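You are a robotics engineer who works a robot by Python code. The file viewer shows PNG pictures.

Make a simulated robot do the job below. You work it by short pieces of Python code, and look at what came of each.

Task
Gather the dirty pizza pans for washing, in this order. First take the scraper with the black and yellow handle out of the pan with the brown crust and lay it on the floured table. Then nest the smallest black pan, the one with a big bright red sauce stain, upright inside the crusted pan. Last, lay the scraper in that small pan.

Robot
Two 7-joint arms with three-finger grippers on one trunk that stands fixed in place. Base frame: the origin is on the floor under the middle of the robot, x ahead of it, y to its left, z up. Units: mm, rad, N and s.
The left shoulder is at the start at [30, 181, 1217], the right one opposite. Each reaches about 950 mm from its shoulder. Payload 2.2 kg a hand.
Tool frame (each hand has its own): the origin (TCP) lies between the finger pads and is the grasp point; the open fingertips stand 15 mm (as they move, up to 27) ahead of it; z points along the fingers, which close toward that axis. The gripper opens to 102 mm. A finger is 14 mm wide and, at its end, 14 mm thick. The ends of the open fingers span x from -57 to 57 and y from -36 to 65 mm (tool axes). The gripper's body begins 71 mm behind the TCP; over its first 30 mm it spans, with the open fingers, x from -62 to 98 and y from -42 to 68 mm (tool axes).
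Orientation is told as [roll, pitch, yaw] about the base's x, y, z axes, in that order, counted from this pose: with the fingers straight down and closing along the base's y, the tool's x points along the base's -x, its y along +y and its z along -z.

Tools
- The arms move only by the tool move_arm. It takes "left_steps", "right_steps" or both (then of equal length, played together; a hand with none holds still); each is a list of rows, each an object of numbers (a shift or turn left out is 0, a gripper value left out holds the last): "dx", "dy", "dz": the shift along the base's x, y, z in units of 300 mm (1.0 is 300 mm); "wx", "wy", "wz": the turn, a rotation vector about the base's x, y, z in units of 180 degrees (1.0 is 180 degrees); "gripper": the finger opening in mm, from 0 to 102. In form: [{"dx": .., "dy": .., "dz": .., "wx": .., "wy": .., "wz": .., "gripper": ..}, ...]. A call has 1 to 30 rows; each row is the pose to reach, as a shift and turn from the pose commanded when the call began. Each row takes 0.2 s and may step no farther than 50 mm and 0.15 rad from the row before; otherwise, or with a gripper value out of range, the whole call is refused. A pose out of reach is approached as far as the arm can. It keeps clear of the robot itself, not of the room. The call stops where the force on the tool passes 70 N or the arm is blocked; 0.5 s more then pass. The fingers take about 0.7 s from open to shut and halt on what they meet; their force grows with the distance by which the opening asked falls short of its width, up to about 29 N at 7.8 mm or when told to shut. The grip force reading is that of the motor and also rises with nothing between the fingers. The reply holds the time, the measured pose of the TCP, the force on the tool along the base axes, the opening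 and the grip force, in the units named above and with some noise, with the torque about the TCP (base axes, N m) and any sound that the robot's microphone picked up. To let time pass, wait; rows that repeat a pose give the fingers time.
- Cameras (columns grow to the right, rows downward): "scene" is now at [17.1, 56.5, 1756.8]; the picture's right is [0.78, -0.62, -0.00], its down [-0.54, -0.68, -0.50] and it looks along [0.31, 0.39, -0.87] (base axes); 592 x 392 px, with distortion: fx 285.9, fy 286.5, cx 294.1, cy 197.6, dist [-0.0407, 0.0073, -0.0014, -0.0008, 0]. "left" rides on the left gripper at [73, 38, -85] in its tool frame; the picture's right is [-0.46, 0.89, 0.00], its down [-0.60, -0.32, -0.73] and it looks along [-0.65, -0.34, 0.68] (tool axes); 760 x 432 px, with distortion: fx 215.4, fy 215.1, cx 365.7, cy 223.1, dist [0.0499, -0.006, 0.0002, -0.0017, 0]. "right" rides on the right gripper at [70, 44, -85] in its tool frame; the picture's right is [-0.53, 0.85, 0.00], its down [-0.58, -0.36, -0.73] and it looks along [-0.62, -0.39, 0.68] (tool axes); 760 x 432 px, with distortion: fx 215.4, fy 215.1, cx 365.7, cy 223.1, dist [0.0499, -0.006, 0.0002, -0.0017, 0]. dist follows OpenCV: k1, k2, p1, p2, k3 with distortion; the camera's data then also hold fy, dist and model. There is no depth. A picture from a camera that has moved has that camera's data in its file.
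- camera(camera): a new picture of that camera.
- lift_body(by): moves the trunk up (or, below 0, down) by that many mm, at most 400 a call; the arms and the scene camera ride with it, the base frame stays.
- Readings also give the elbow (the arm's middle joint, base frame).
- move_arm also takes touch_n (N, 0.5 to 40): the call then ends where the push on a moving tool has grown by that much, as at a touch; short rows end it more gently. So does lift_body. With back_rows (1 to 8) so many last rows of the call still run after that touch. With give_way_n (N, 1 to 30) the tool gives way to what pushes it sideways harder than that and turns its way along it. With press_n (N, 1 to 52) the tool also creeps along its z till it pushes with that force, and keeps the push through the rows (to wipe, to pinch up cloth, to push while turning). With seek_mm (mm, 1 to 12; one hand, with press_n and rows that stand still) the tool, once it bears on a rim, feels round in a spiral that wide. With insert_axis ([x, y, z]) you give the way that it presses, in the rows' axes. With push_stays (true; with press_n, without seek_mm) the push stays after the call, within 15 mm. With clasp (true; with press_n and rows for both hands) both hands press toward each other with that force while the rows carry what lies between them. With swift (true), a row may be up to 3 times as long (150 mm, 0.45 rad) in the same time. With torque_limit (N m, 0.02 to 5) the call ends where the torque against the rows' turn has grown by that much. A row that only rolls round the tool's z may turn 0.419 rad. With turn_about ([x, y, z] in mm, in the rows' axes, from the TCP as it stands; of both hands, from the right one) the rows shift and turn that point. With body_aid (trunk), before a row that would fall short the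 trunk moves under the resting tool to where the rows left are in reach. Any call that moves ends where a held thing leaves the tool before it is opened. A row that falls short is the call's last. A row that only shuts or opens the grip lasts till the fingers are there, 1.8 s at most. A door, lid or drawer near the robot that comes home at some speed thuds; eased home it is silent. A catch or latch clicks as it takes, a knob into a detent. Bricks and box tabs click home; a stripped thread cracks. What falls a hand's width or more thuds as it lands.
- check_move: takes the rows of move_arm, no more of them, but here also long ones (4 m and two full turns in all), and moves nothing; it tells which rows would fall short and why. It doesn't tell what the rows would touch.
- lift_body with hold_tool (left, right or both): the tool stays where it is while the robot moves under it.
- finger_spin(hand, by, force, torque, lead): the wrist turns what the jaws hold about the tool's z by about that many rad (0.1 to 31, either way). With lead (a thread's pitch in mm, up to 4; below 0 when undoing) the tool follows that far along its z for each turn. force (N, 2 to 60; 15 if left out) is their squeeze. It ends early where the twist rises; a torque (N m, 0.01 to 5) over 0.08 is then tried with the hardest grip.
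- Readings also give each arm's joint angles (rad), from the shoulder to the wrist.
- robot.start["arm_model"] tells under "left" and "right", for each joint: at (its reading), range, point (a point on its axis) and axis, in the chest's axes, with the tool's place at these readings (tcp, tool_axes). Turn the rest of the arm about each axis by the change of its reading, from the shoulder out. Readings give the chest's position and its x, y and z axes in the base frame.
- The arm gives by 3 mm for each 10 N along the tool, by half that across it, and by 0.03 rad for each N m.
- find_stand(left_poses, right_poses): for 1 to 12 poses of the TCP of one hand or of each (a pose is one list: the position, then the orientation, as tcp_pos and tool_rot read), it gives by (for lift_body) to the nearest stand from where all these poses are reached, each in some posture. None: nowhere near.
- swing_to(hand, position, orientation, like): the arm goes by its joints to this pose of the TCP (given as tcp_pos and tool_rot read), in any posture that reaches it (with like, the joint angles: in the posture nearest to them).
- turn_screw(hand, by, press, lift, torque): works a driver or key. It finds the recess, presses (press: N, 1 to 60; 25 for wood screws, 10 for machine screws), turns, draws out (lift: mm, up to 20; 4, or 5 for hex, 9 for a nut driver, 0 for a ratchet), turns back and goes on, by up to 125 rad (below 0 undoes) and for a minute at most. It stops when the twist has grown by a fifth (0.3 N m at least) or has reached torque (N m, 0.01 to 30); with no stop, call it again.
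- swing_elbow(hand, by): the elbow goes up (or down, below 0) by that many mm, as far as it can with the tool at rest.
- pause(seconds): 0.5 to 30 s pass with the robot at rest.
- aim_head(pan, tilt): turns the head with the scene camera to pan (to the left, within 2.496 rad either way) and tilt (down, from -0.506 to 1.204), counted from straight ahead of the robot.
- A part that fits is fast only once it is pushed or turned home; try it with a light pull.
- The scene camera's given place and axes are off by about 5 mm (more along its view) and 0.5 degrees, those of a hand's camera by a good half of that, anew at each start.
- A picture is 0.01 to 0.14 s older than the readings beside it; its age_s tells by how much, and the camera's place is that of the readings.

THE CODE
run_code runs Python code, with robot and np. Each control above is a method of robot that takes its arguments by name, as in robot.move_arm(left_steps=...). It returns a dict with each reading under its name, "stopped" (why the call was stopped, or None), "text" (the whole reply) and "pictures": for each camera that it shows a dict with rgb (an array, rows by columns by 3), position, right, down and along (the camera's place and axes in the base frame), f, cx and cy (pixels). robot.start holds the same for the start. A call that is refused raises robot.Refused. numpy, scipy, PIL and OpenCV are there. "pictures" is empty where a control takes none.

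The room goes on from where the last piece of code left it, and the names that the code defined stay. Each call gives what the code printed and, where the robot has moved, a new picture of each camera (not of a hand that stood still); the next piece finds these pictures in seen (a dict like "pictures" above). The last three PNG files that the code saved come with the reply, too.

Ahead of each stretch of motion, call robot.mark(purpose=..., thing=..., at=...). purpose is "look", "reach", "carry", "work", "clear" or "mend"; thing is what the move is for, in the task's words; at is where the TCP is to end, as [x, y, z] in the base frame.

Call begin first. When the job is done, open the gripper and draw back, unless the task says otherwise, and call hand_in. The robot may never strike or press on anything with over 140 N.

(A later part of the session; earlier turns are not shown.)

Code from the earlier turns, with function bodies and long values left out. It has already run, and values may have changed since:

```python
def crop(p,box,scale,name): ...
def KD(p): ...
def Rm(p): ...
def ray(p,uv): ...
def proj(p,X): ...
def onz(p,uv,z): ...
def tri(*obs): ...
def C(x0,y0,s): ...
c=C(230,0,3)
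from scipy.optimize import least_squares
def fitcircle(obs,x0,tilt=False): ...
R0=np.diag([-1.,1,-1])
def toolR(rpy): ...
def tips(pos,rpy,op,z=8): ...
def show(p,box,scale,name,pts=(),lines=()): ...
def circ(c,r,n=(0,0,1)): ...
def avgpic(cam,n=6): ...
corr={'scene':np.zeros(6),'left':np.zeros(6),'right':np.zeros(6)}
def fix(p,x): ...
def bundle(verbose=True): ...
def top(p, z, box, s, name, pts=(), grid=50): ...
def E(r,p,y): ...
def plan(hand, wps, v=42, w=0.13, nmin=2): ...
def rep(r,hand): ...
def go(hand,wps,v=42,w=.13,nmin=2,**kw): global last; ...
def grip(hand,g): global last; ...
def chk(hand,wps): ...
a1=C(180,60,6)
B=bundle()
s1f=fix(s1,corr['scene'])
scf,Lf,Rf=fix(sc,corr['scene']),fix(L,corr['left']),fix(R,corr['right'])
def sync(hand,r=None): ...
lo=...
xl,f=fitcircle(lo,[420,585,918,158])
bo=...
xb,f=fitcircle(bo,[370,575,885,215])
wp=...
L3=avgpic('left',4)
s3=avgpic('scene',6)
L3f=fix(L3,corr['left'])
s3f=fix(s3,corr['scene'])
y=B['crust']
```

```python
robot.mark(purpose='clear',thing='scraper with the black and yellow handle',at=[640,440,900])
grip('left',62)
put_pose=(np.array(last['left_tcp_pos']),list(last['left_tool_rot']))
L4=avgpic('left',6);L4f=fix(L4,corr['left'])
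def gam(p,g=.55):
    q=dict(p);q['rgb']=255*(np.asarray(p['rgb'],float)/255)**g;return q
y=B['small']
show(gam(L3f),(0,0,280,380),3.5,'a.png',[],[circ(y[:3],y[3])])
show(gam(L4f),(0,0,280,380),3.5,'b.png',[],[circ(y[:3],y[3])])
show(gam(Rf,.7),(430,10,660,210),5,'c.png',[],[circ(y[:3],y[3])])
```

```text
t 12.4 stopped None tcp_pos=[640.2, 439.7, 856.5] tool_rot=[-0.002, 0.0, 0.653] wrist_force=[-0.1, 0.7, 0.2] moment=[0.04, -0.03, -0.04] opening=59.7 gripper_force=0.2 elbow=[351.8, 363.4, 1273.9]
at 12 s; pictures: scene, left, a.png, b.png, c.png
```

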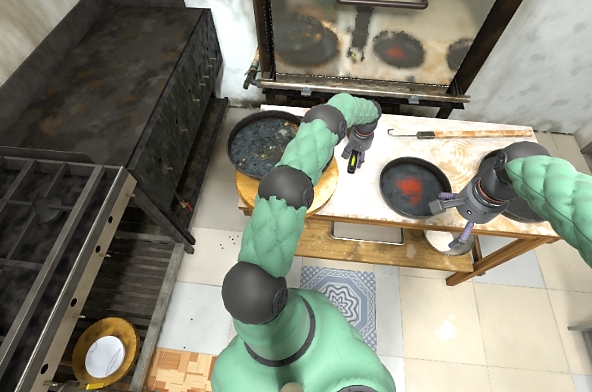

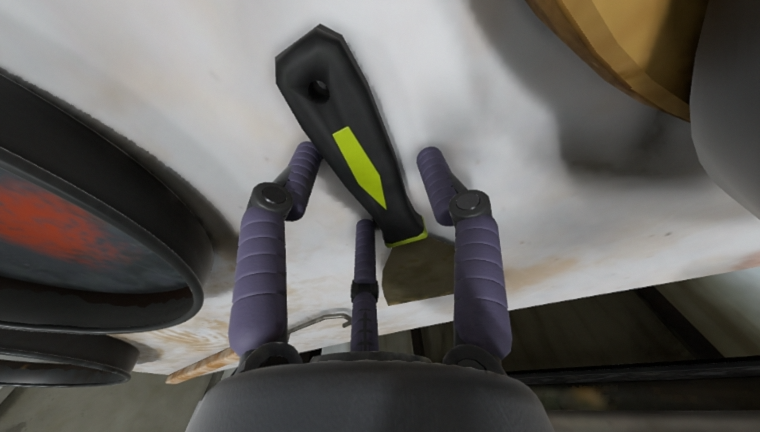

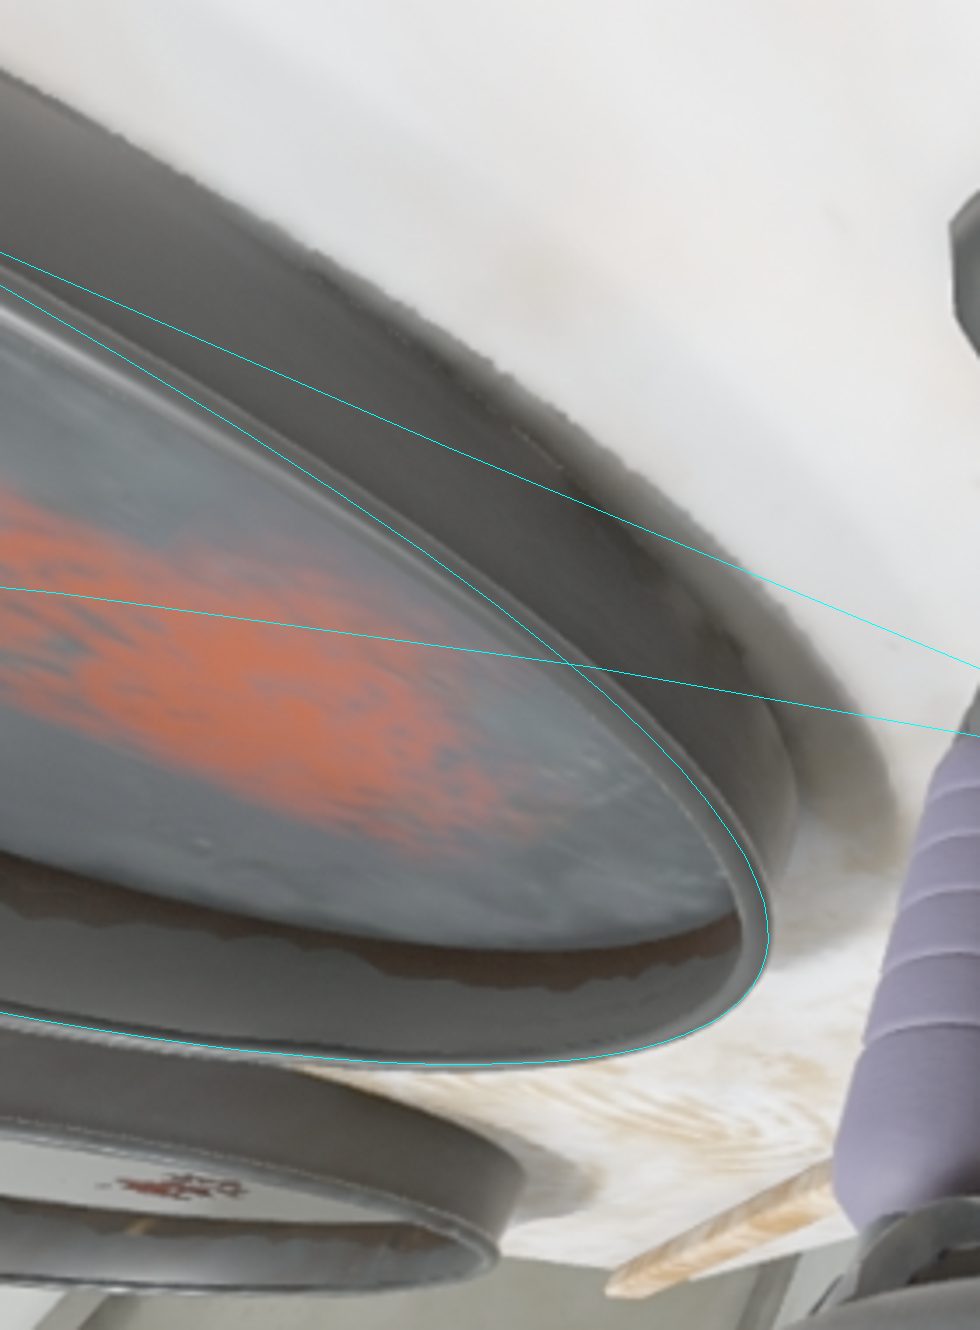

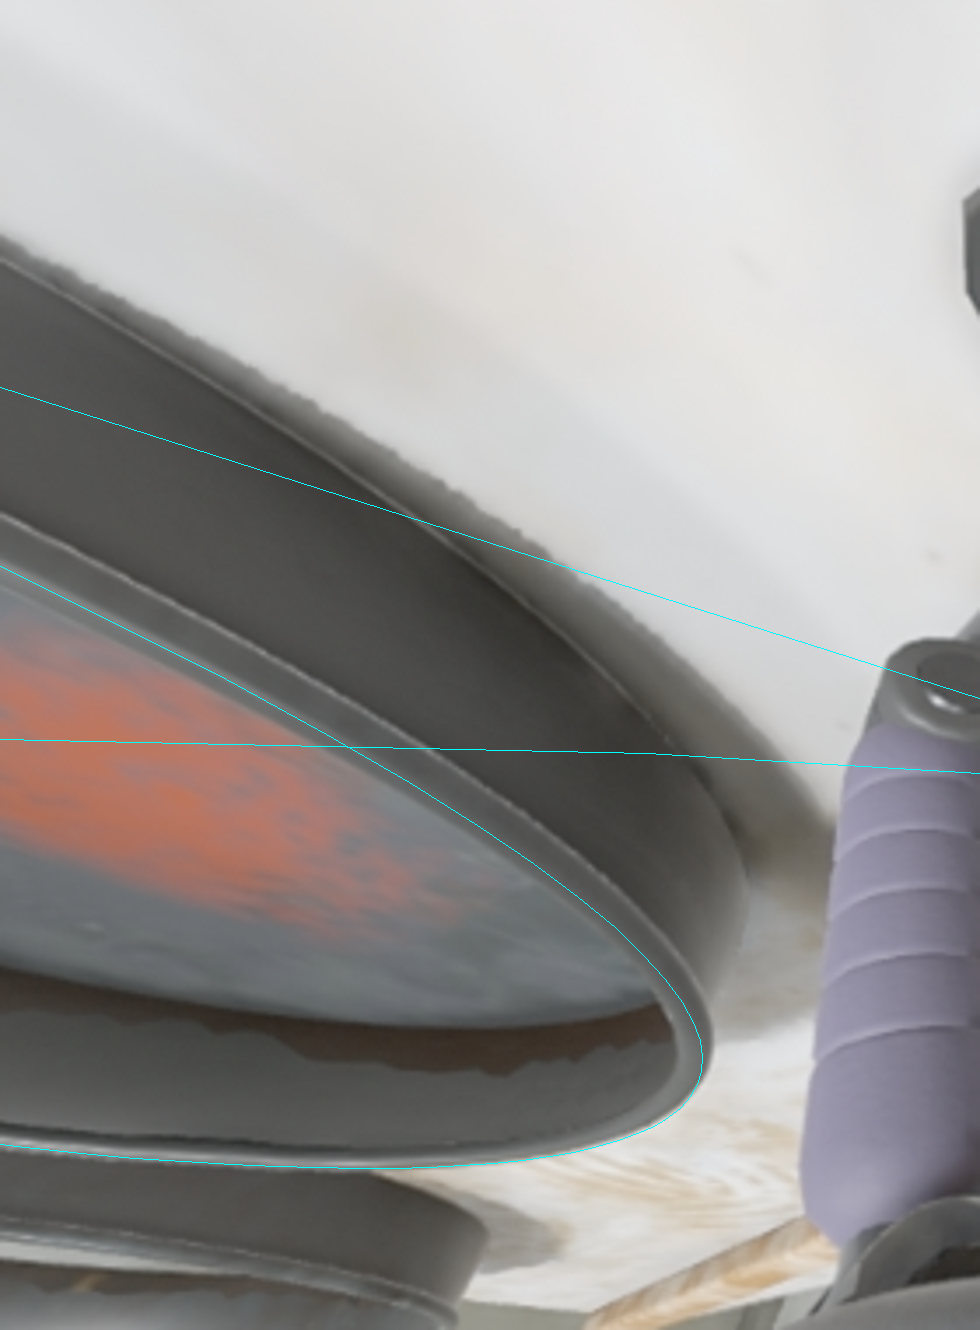

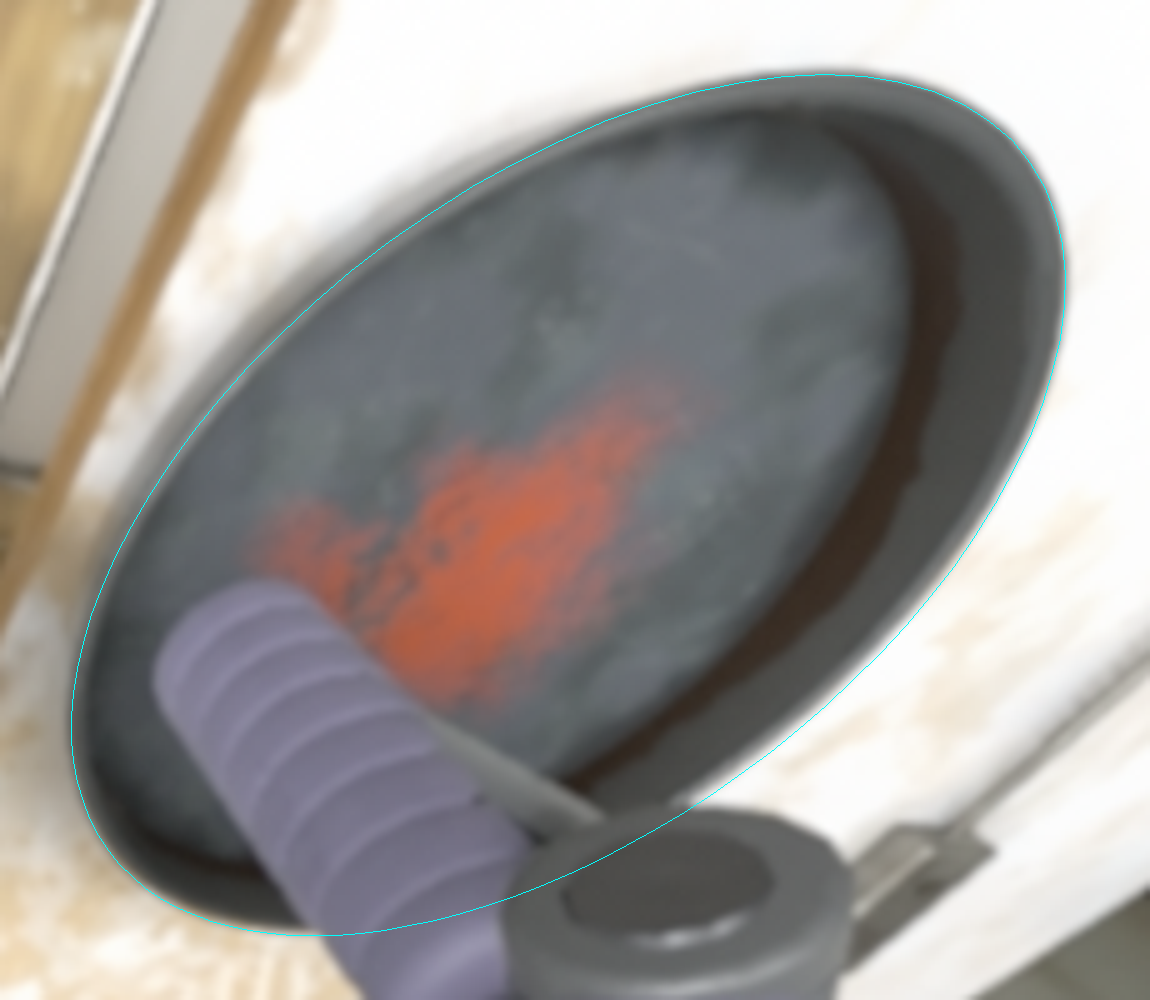

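```python
g=C(0,0,3.5);r5=C(430,10,5)
cs=B['small'][:2]
def pol(p,us,z): 
    X=np.array([onz(p,u,z) for u in us])[:,:2]-cs
    return np.c_[np.linalg.norm(X,axis=1),np.degrees(np.arctan2(X[:,1],X[:,0]))].T
print('outer base',pol(L4f,[g(*u) for u in [(0,258),(150,343),(300,440),(420,523),(540,615),(640,713),(715,800),(745,870)]],831.5))
print('inner floor',pol(L4f,[g(*u) for u in [(0,965),(150,997),(300,1018),(450,1028),(580,1020),(655,1003)]],834))
print('inner floor R',pol(Rf,[r5(*u) for u in [(870,165),(905,260),(900,380),(850,500),(760,610),(660,705),(565,775)]],834))
for z in(862,865,868):
  print(z,'bead outer',pol(L4f,[g(*u) for u in [(0,512),(150,590),(300,675),(450,770),(580,870),(670,965),(713,1050)]],z))
  print(z,'bead outer3',pol(L3f,[g(*u) for u in [(0,262),(300,450),(560,632),(700,765),(773,930)]],z))
  print(z,'bead inner',pol(L4f,[g(*u) for u in [(0,588),(300,745),(560,910),(655,1000),(678,1050)]],z))
```

```text
outer base [[121.7 122.2 121.7 121.6 121.7 120.7 121.5 121. ]
 [139.8 134.6 128.4 122.3 114.3 104.1  92.4  80.2]]
inner floor [[112.8 115.1 115.5 116.3 116.8 118.2]
 [-36.9 -24.7 -10.4   6.9  26.2  40.3]]
inner floor R [[120.3 118.4 118.5 118.3 114.6 113.9 115.5]
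 [120.  104.   86.1  68.9  51.7  33.4  16.6]]
862 bead outer [[125.8 125.7 125.3 124.6 123.6 123.6 128. ]
 [130.2 125.6 119.7 111.6 100.5  85.6  66.7]]
862 bead outer3 [[123.8 122.8 124.3 125.5 127.2]
 [139.1 127.9 113.2  98.5  69.7]]
862 bead inner [[112.  110.9 113.  117.6 121.4]
 [128.9 115.6  94.4  77.4  64.8]]
865 bead outer [[131.1 131.1 130.6 129.8 128.3 127.  128.8]
 [129.8 125.4 120.  112.6 102.3  88.5  70.5]]
865 bead outer3 [[127.5 126.8 128.2 128.7 128.1]
 [138.2 127.7 113.8 100.   72.4]]
865 bead inner [[117.8 116.7 117.7 120.3 122.3]
 [128.5 116.3  96.9  80.9  68.9]]
868 bead outer [[136.4 136.4 135.9 135.  133.  130.7 130.2]
 [129.3 125.3 120.3 113.5 104.   91.2  74.3]]
868 bead outer3 [[131.3 130.8 132.  132.  129.3]
 [137.4 127.4 114.4 101.3  75.1]]
868 bead inner [[123.7 122.6 122.5 123.4 123.8]
 [128.1 117.   99.2  84.3  73. ]]
at 12 s; pictures: none, as the robot has not moved
```

```python
sync('left')
cs=np.array([703.1,206.5]);ph=np.radians(160);u=np.array([np.cos(ph),np.sin(ph)])
Qg=E(-.25,0,ph-np.pi/2);zt=(Qg.as_matrix()@R0)[:,2]
Pg=np.r_[cs+122.2*u,865.5];print(Pg,zt)
wp=[((640,439.5,893),None,None),((610,360,935),E(-.12,0,.95),44),(Pg-48*zt,Qg,35)]
chk('left',wp+[(Pg,None,None)])
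robot.mark(purpose='reach',thing='smallest black pan with the red sauce stain',at=Pg.round().tolist())
go('left',wp)
L5=avgpic('left',4);L5f=fix(L5,corr['left']);R5=avgpic('right',4);R5f=fix(R5,corr['right'])
def arc(c,r,z,a0,a1): t=np.radians(np.linspace(a0,a1,60));return np.c_[c[0]+r*np.cos(t),c[1]+r*np.sin(t),np.full(60,z)]
tp=tips(last['left_tcp_pos'],last['left_tool_rot'],last['left_opening'],24)
show(gam(L5f,.7),(30,0,630,380),2.5,'a.png',list(tp)+list(tp+48*zt),[arc(cs,129,865,-30,215),arc(cs,123,866,-30,215)])
show(gam(R5f,.7),(300,0,700,230),3.5,'b.png',list(tp))
```

```text
[588.3 248.3 865.5] [ 0.2 -0.1 -1. ]
every row is in reach
t 15.5 stopped None tcp_pos=[576.2, 254.4, 912.7] tool_rot=[-0.246, 0.003, 1.221] wrist_force=[0.3, -0.3, -0.6] moment=[-0.01, 0.0, -0.01] opening=34.8 gripper_force=0.1 elbow=[299.0, 313.5, 1398.7]
at 15 s; pictures: scene, left, a.png, b.png
```

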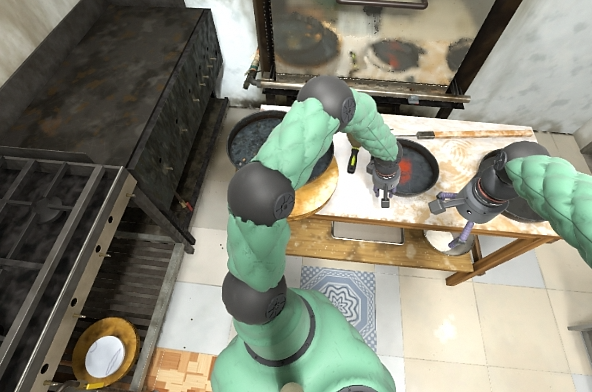

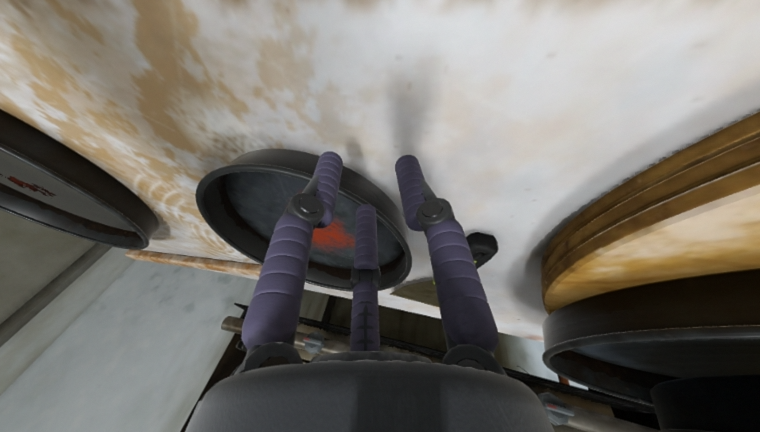

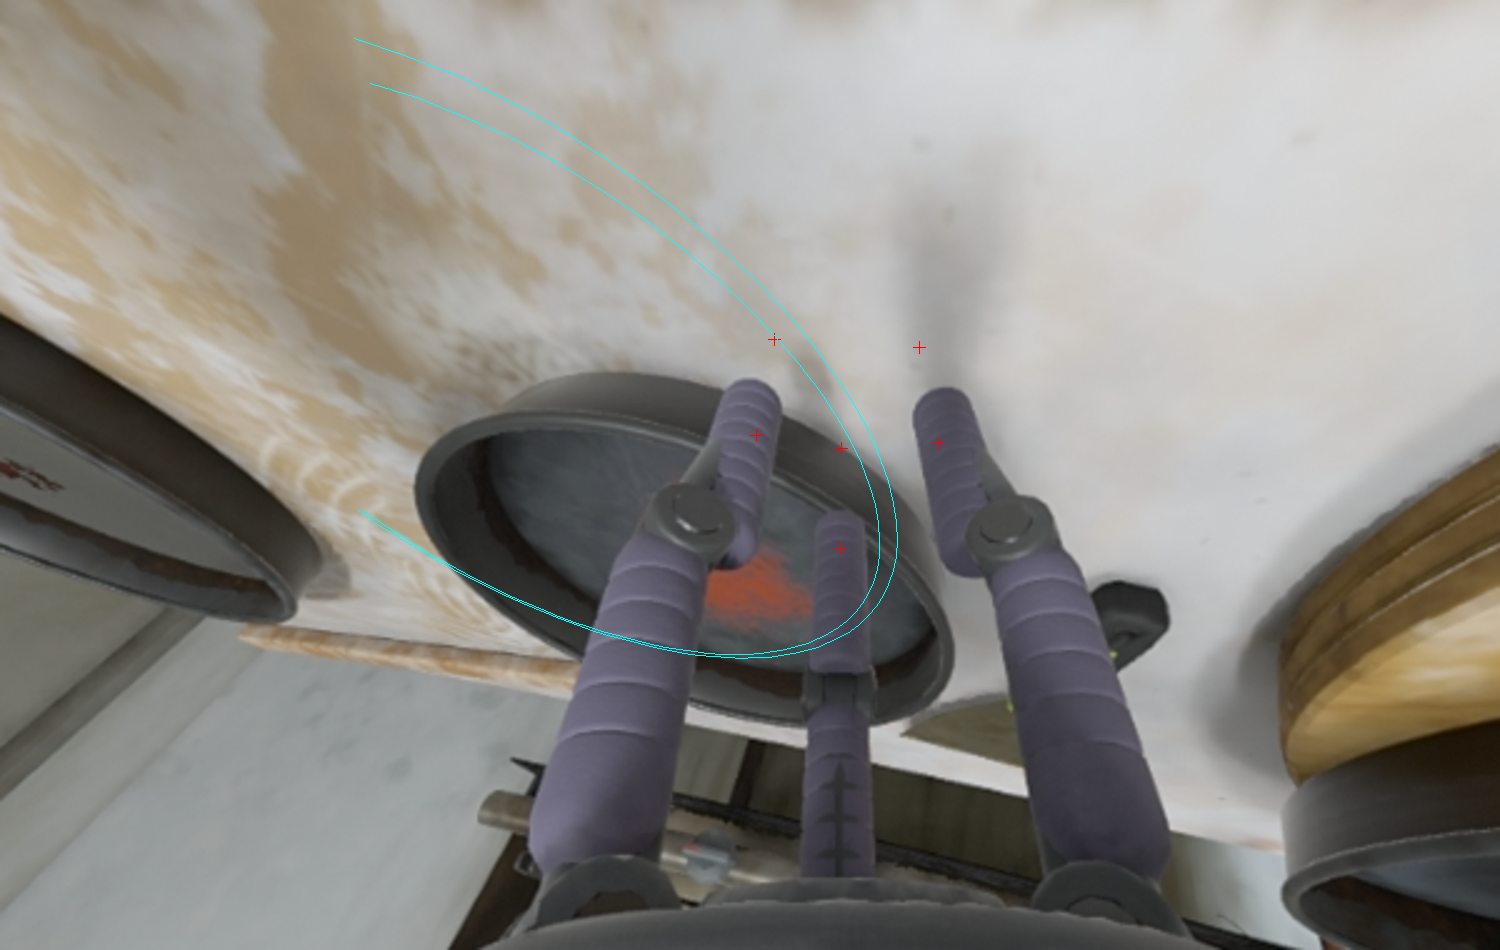

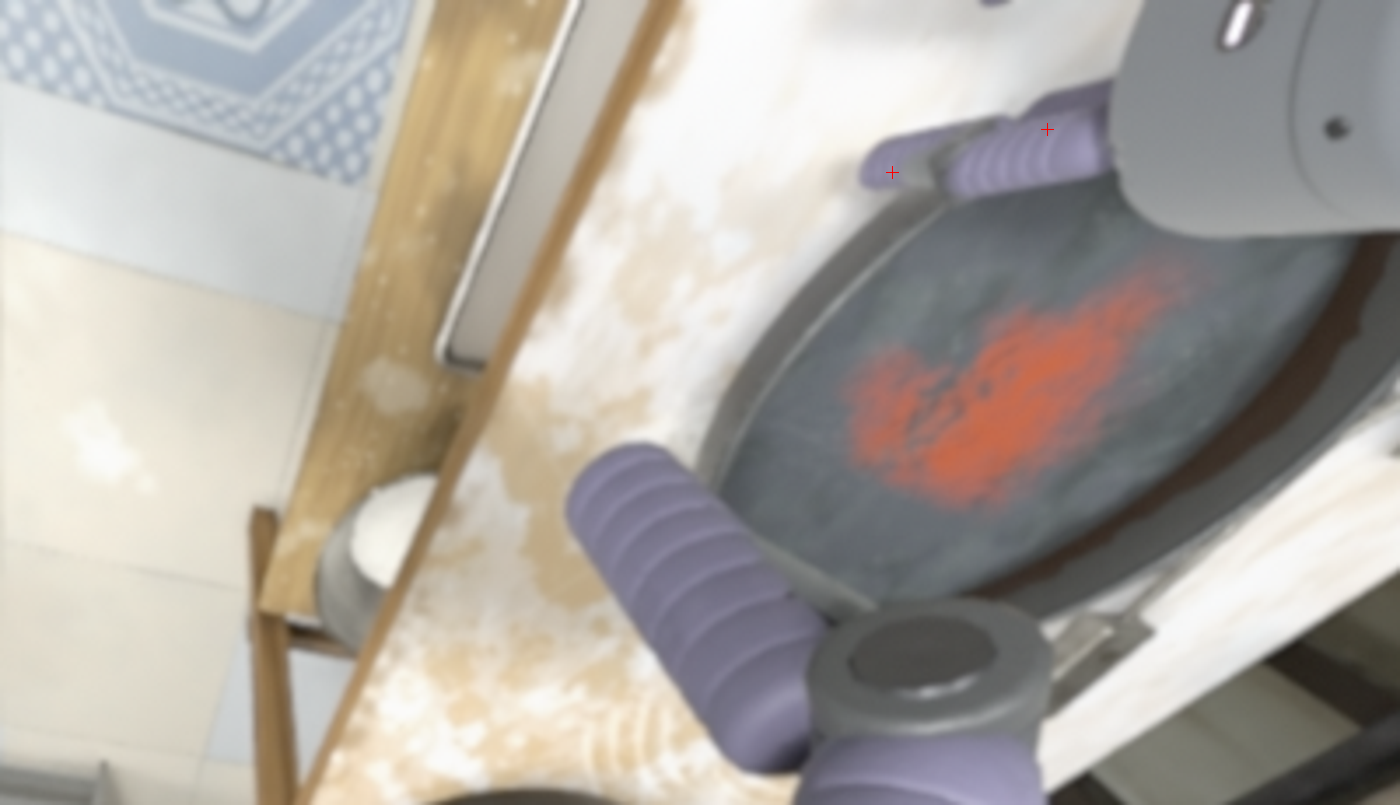

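```python
print(last['text'])
s5=avgpic('scene',6);s5f=fix(s5,corr['scene'])
k=C(30,0,2.5);m=C(300,0,3.5)
ob=[(L5f,k(*u)) for u in [(417,490),(435,445),(500,415),(600,415),(690,438),(900,565),(945,625),(952,665),(925,705),(880,722),(790,724),(700,704),(570,652),(490,598),(440,545)]]
obR=[(R5f,m(*u)) for u in [(715,490),(750,410),(830,305),(935,212),(1390,395),(1250,500),(1100,595)]]
print(fitcircle(ob+obR,[760,260,866,129]))
X=np.array([onz(p,u,865.5) for p,u in ob])
s_=least_squares(lambda x:np.linalg.norm(X[:,:2]-x[:2],axis=1)-x[2],[760,260,129]);print(s_.x,s_.fun)
cn=s_.x[:2]
y=B['crust']
show(s5f,(220,90,500,240),5,'a.png',[],[arc(cn,129,866,0,360),arc(cs,129,866,0,360),circ(y[:3],y[3],(y[4],y[5],1))])
show(gam(L5f,.7),(30,0,630,380),2.5,'b.png',[],[arc(cn,129,865,0,360),arc(cn,123,866,0,360)])
show(gam(R5f,.7),(360,0,760,310),3.5,'c.png',[],[arc(cn,129,865,0,360)])
```

```text
time_s: 15.5
left_tcp_pos: [576.2, 254.4, 912.7]
left_tool_rot: [-0.246, 0.003, 1.221]
left_wrist_force: [0.3, -0.3, -0.6]
left_moment: [-0.01, 0.0, -0.01]
left_opening: 34.8
left_gripper_force: 0.1
left_joint angles: [0.225, 0.501, 0.593, 1.436, -0.559, 0.375, 1.452]
left_elbow: [299.0, 313.5, 1398.7]
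right_tcp_pos: [492.4, 30.3, 1137.7]
right_tool_rot: [-0.001, 0.001, 0.002]
right_wrist_force: [0.3, -0.5, 0.6]
right_moment: [0.03, 0.03, -0.01]
right_opening: 99.7
right_gripper_force: 0.1
right_joint angles: [-0.497, 0.408, 0.424, 1.457, -0.356, 1.052, 0.707]
right_elbow: [238.4, -169.1, 1512.2]
left joints allow a turn about the tool's z of: [4.538, -1.571]
trunk travel left (down, up): [-301.0, 239.0]
chest position: [3.1, 1.3, 1214.9]
chest axes: [[1.0, 0.0, -0.0033], [0.0, 1.0, -0.001], [0.0033, 0.001, 1.0]]
head pan, tilt: [0.899, 1.047]
(array([740. , 287.4, 867.7, 126.5]), array([ 0.4,  0.5,  1.6,  2.6,  2. , -1.7, -0.9, -0.4, -0. ,  0.1,  0.8,
       -2.2,  1.1,  0.2, -0.1, -2.5, -1. , -0.3, -1.4,  6. , -2.9, -1.9]))
[744.4 288.3 129.1] [-0.5 -0.5  0.6  1.7  1.2 -2.1 -1.  -0.2  0.4  0.7  1.5 -1.7  1.1 -0.3
 -0.9]
at 15 s; pictures: a.png, b.png, c.png
```

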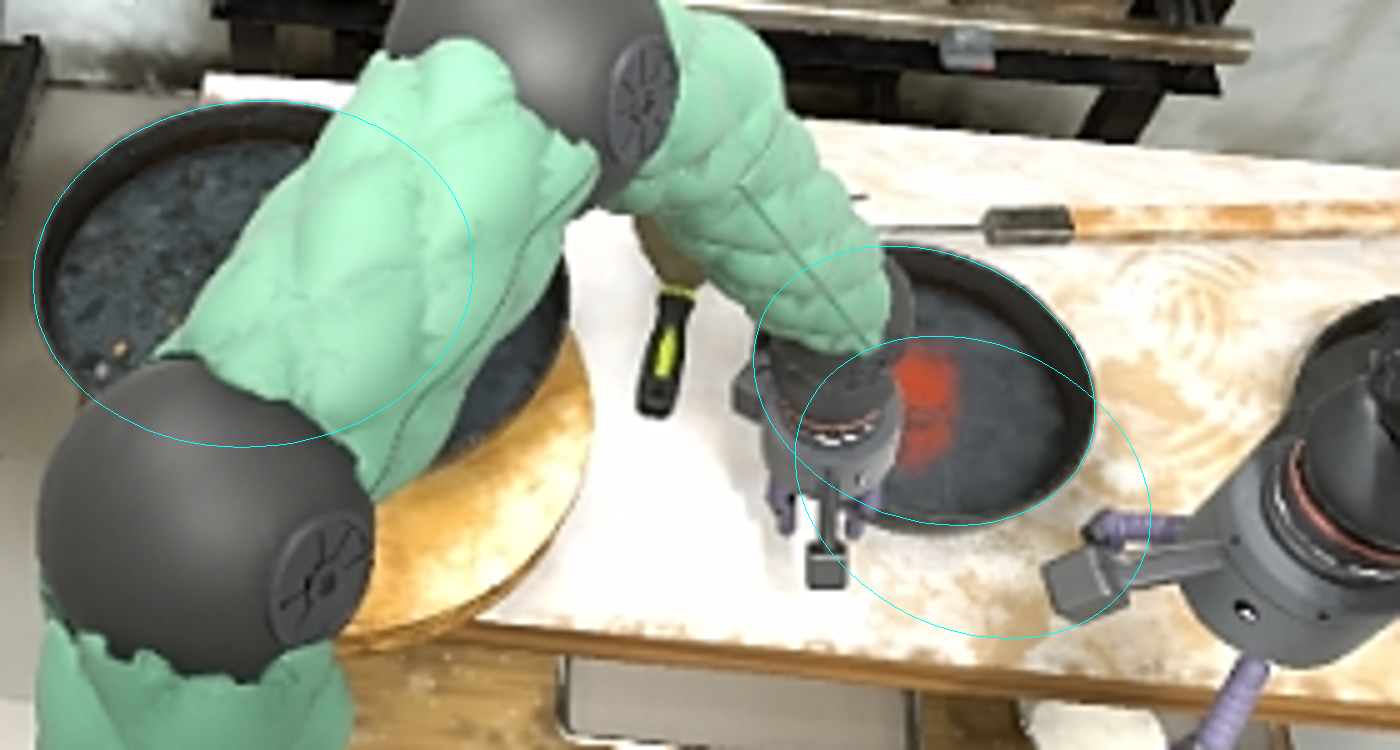

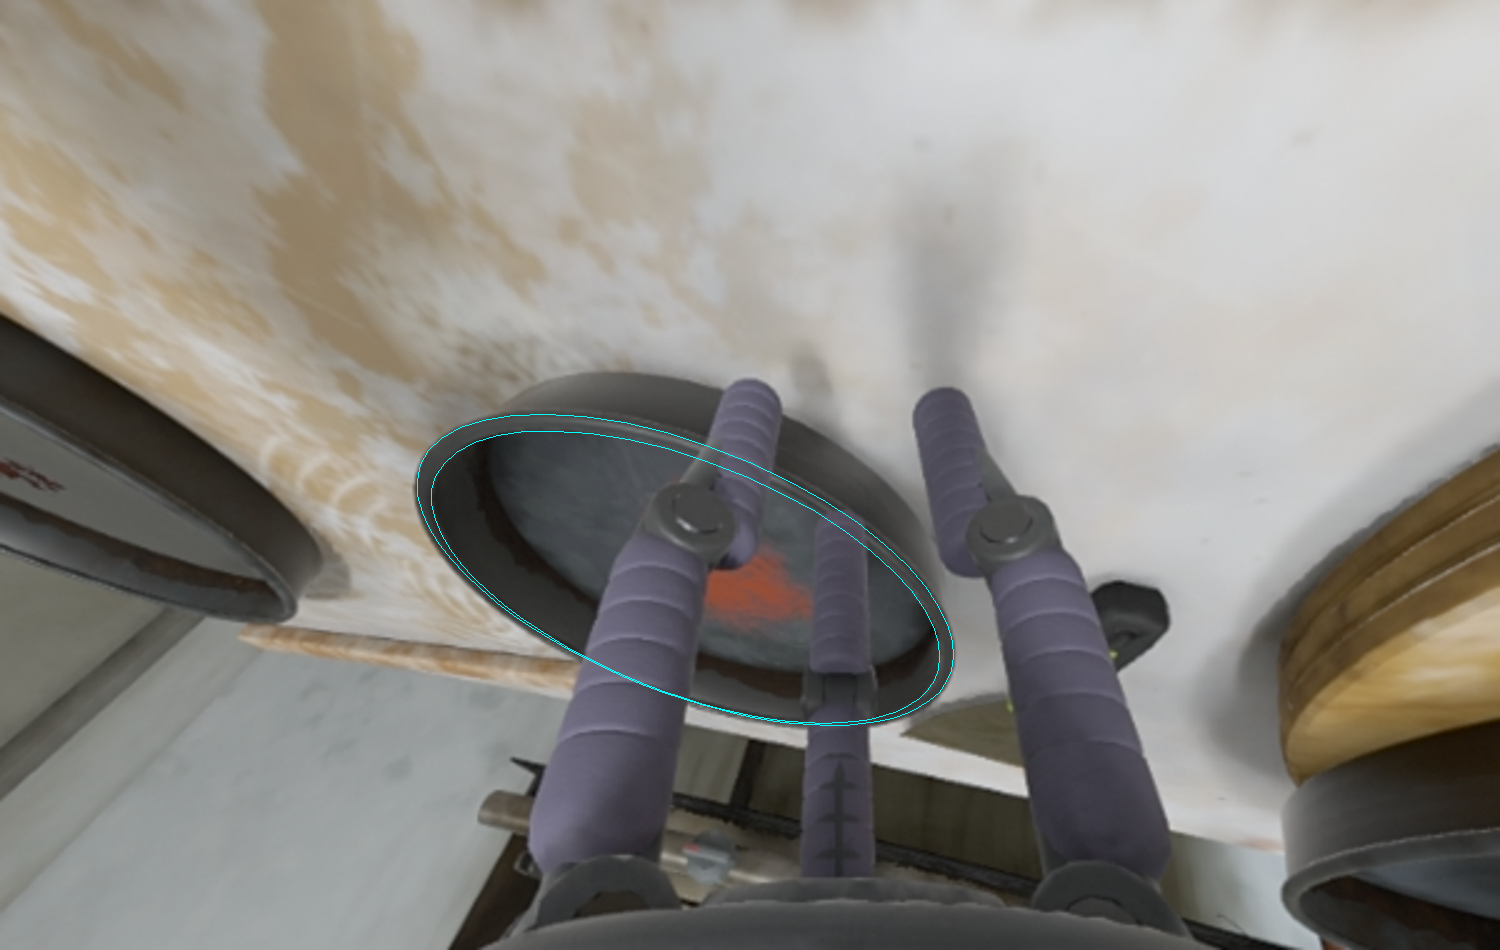

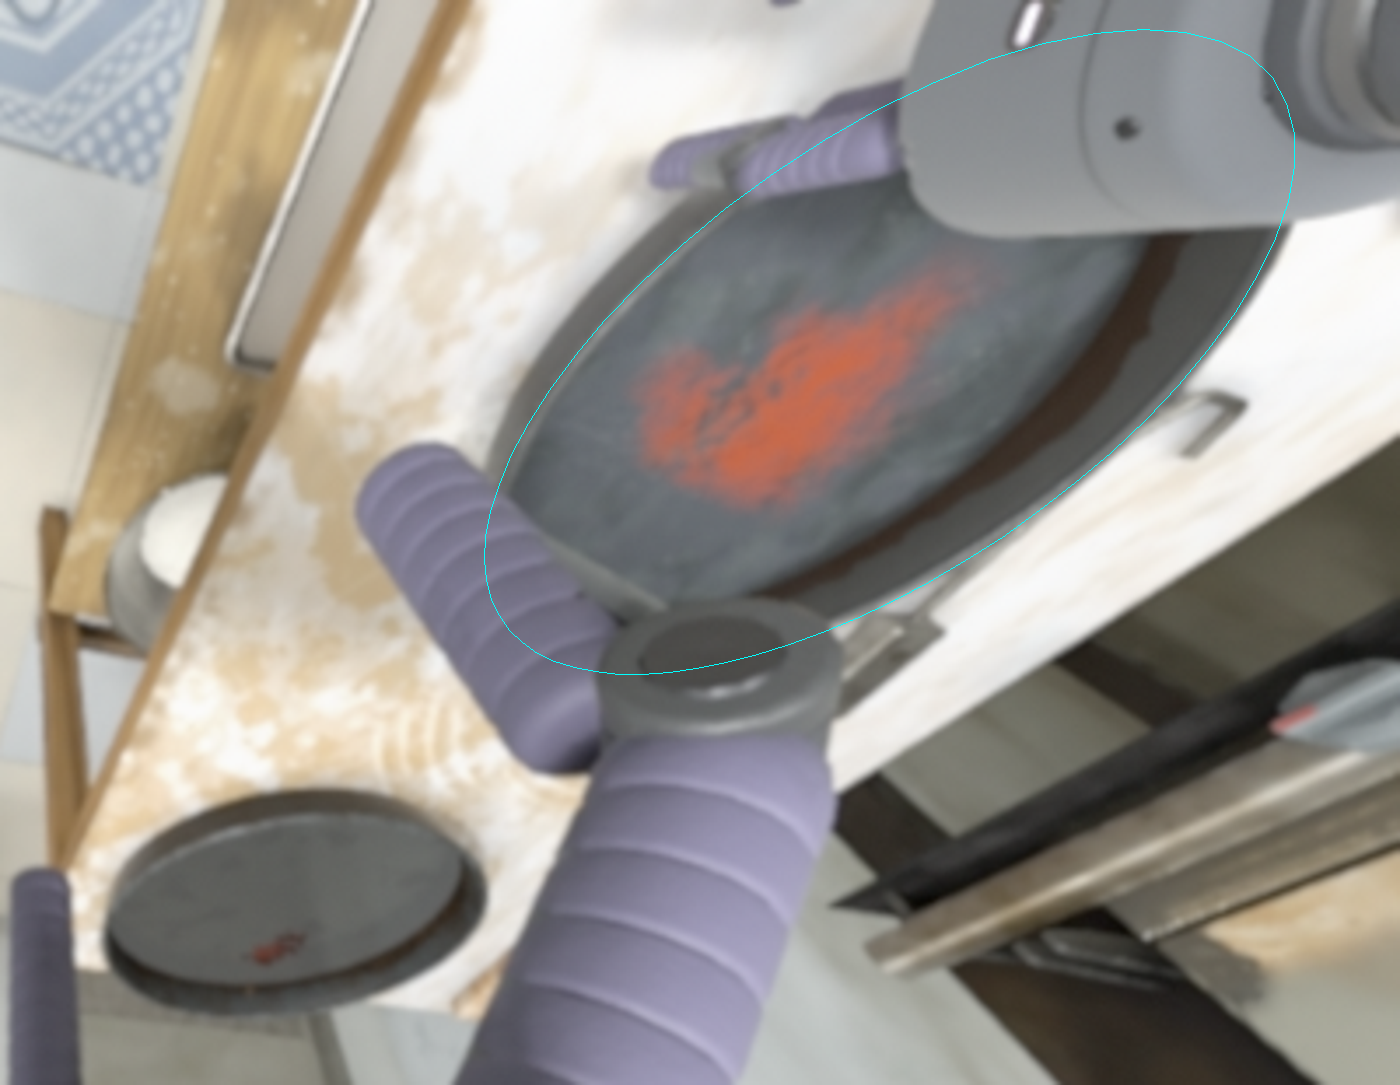

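```python
sync('left')
cs=np.array([744.,288.3]);ph=np.radians(180);u=np.array([np.cos(ph),np.sin(ph)])
Qg=E(-.25,0,ph-np.pi/2);zt=(Qg.as_matrix()@R0)[:,2]
Pg=np.r_[cs+122.2*u,866]
wp=[(Pg-42*zt,Qg,None)]
chk('left',wp+[(Pg,None,None)])
robot.mark(purpose='reach',thing='smallest black pan with the red sauce stain',at=Pg.round().tolist())
go('left',wp,v=30)
L6=avgpic('left',4);L6f=fix(L6,corr['left'])
tp=tips(last['left_tcp_pos'],last['left_tool_rot'],last['left_opening'],24)
show(gam(L6f,.7),(0,0,600,380),2.5,'a.png',list(tp)+list(tp+42*zt),[arc(cs,129,865,-20,250),arc(cs,123,866,-20,250)])
```

```text
every row is in reach
t 16.9 stopped None tcp_pos=[610.9, 286.9, 907.0] tool_rot=[-0.246, -0.004, 1.575] wrist_force=[0.3, 0.0, 0.0] moment=[-0.01, -0.01, 0.02] opening=34.8 gripper_force=0.0 elbow=[309.1, 311.2, 1376.5]
at 17 s; pictures: scene, left, a.png
```

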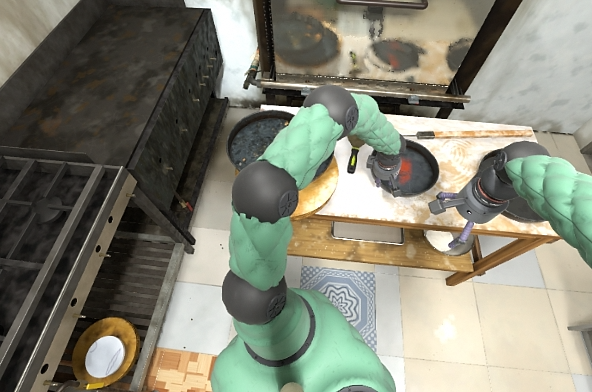

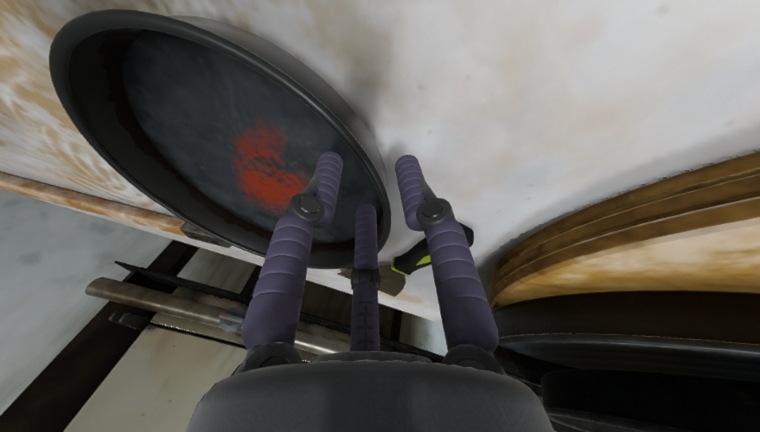

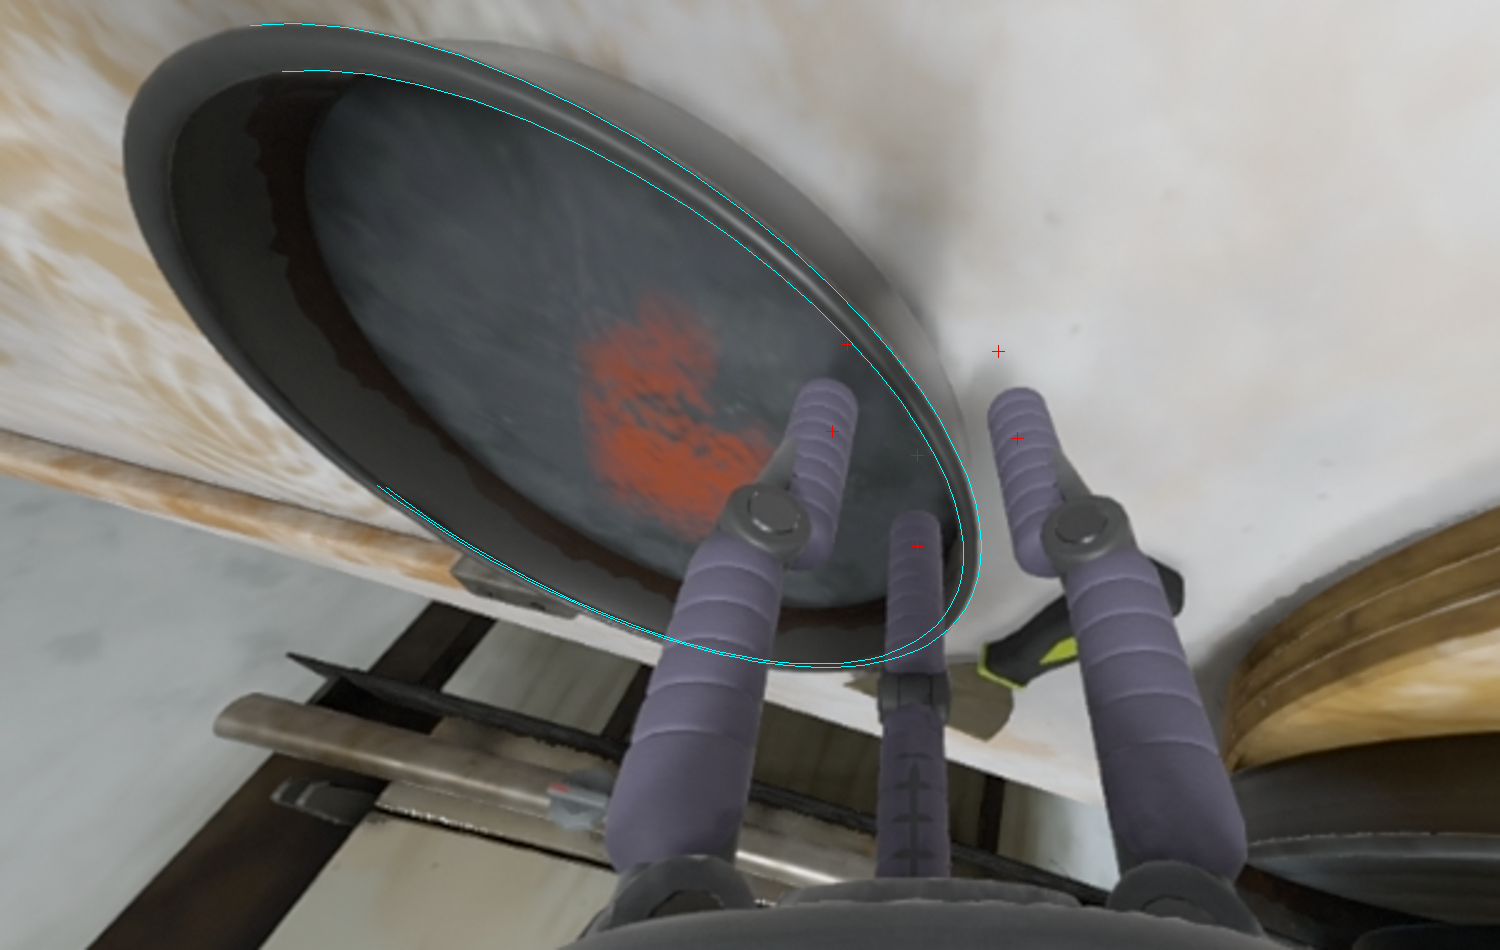

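```python
sync('left')
Pg=np.r_[cs+121.8*u,866.3]
go('left',[(Pg,Qg,None)],v=20)
if not last['stopped'] and np.linalg.norm(last['left_wrist_force'])<6:
    grip('left',0)
L7=avgpic('left',4);L7f=fix(L7,corr['left'])
show(gam(L7f,.7),(0,0,600,380),2.5,'a.png',[],[arc(cs,129,865,-20,250),arc(cs,123,866,-20,250)])
```

```text
t 18.3 stopped None tcp_pos=[622.2, 288.0, 864.9] tool_rot=[-0.253, 0.005, 1.566] wrist_force=[-1.1, -0.1, 1.2] moment=[-0.04, 0.04, -0.01] opening=34.8 gripper_force=0.0 elbow=[324.3, 309.8, 1339.1]
t 19.9 stopped None tcp_pos=[623.5, 286.4, 862.8] tool_rot=[-0.236, -0.001, 1.566] wrist_force=[-0.1, -0.5, -2.1] moment=[0.03, 0.5, -0.01] opening=7.5 gripper_force=28.7 elbow=[326.1, 310.8, 1342.7]
at 20 s; pictures: scene, left, a.png
```

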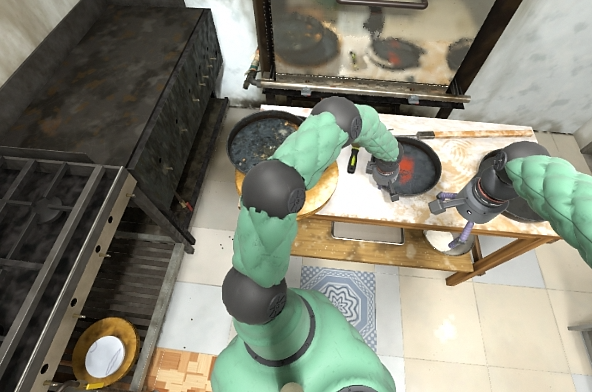

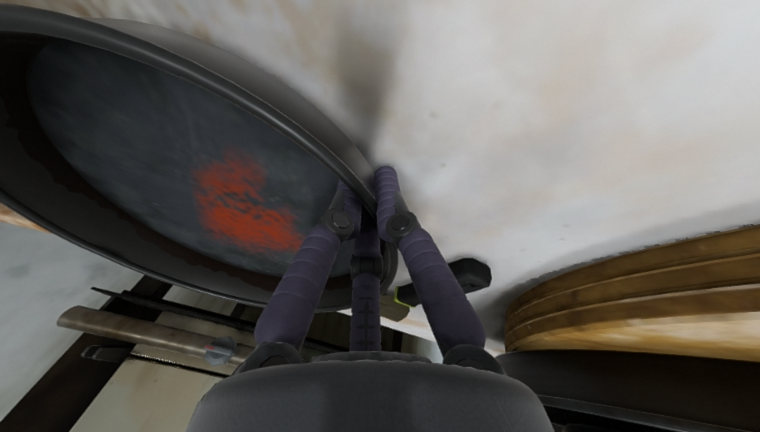

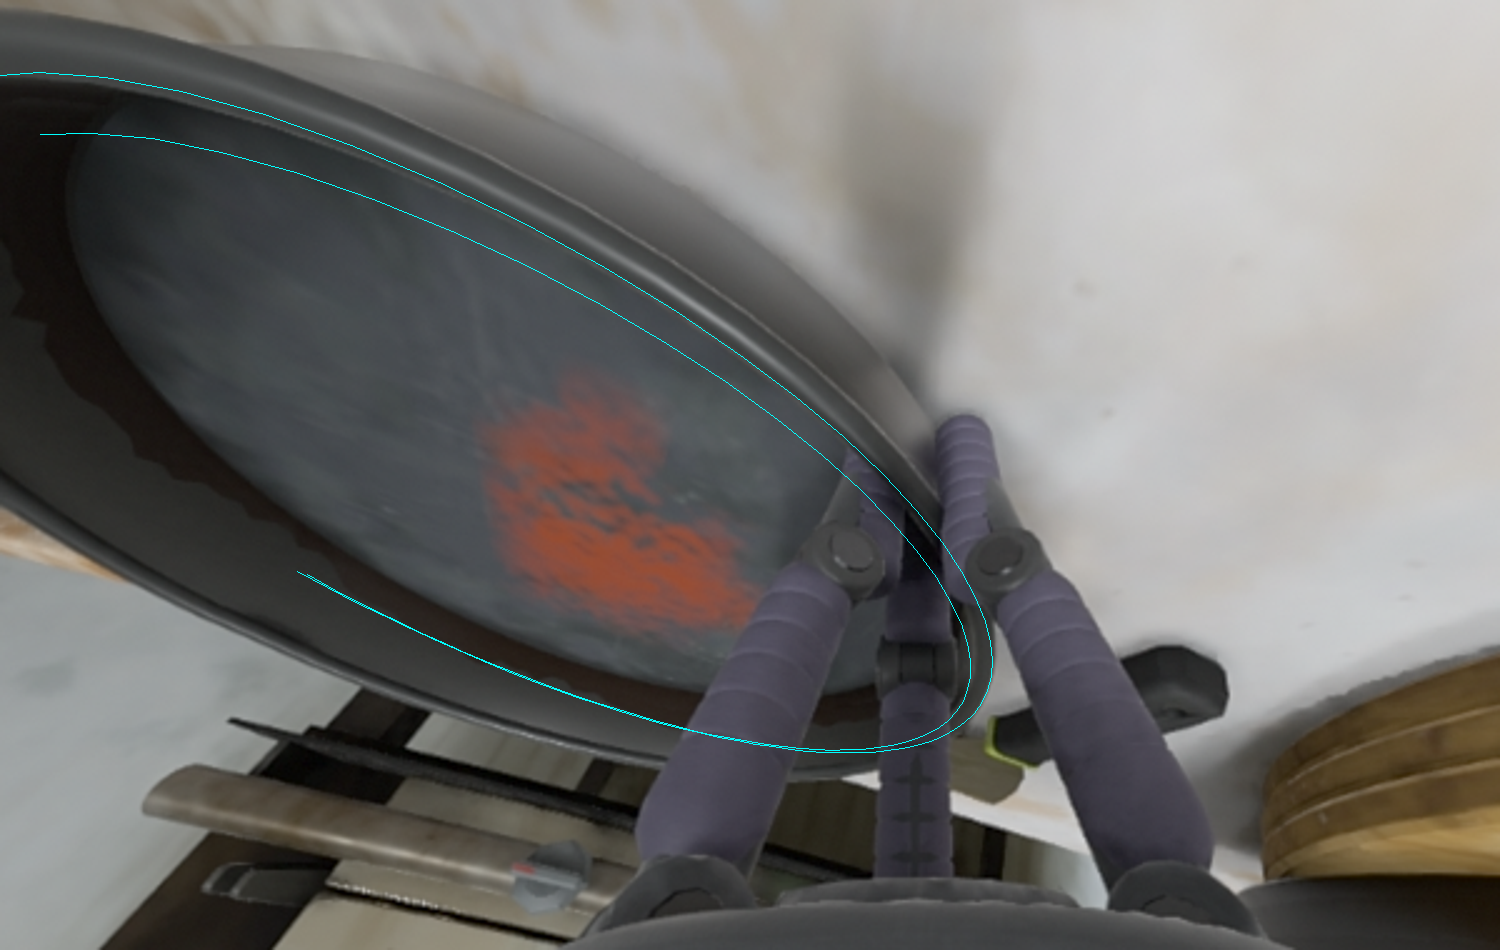

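```python
k0=C(0,0,2.5)
rimpts=[k0(*u) for u in [(20,13),(150,32),(300,76),(450,137),(600,218),(740,315),(850,415),(994,660),(830,780),(620,760),(450,720),(300,665),(150,590),(10,498)]]
def fitpose(p,us,x0,r):
    def res(x):
        n=np.array([x[3],x[4],1.]);cc=circ(x[:3],r,n);cam=(cc-p['position'])@Rm(p)
        ok=(cam[:,2]>0)&(np.hypot(cam[:,0],cam[:,1])<2.5*cam[:,2]);pr=proj(p,cc);ok=ok[:-1]&ok[1:]
        A=pr[:-1][ok];e_=(pr[1:]-pr[:-1])[ok];out=[]
        for u in us:
            t=np.clip(((u-A)*e_).sum(1)/(e_*e_).sum(1),0,1);dd=u-(A+e_*t[:,None]);i=np.argmin((dd*dd).sum(1))
            out.append((dd[i,0]*e_[i,1]-dd[i,1]*e_[i,0])/np.linalg.norm(e_[i]))
        return out
    s=least_squares(res,x0,x_scale=[1,1,1,.01,.01]);return s.x,s.fun
x,f=fitpose(L7f,rimpts,[744,288,875,-.07,0],129.5);print(np.round(x,3).tolist(),f)
robot.mark(purpose='carry',thing='smallest black pan with the red sauce stain',at=[281,574,953])
go('left',[((618,292,925),E(-.19,0,np.pi/2),None)],v=22)
L8=avgpic('left',4);L8f=fix(L8,corr['left'])
show(gam(L8f,.7),(0,0,600,380),2.5,'a.png')
```

```text
[741.727, 282.55, 876.874, -0.116, -0.027] [ 1.  -0.1 -0.7 -1.3 -0.8  0.5  2.5 -1.2 -0.1  2.1 -0.1 -1.2 -0.9  0.6]
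t 22.1 stopped None tcp_pos=[618.5, 293.4, 923.7] tool_rot=[-0.193, -0.001, 1.564] wrist_force=[0.4, 0.1, -4.1] moment=[0.02, 0.49, 0.04] opening=7.5 gripper_force=28.9 elbow=[310.2, 312.1, 1378.7]
at 22 s; pictures: scene, left, a.png
```

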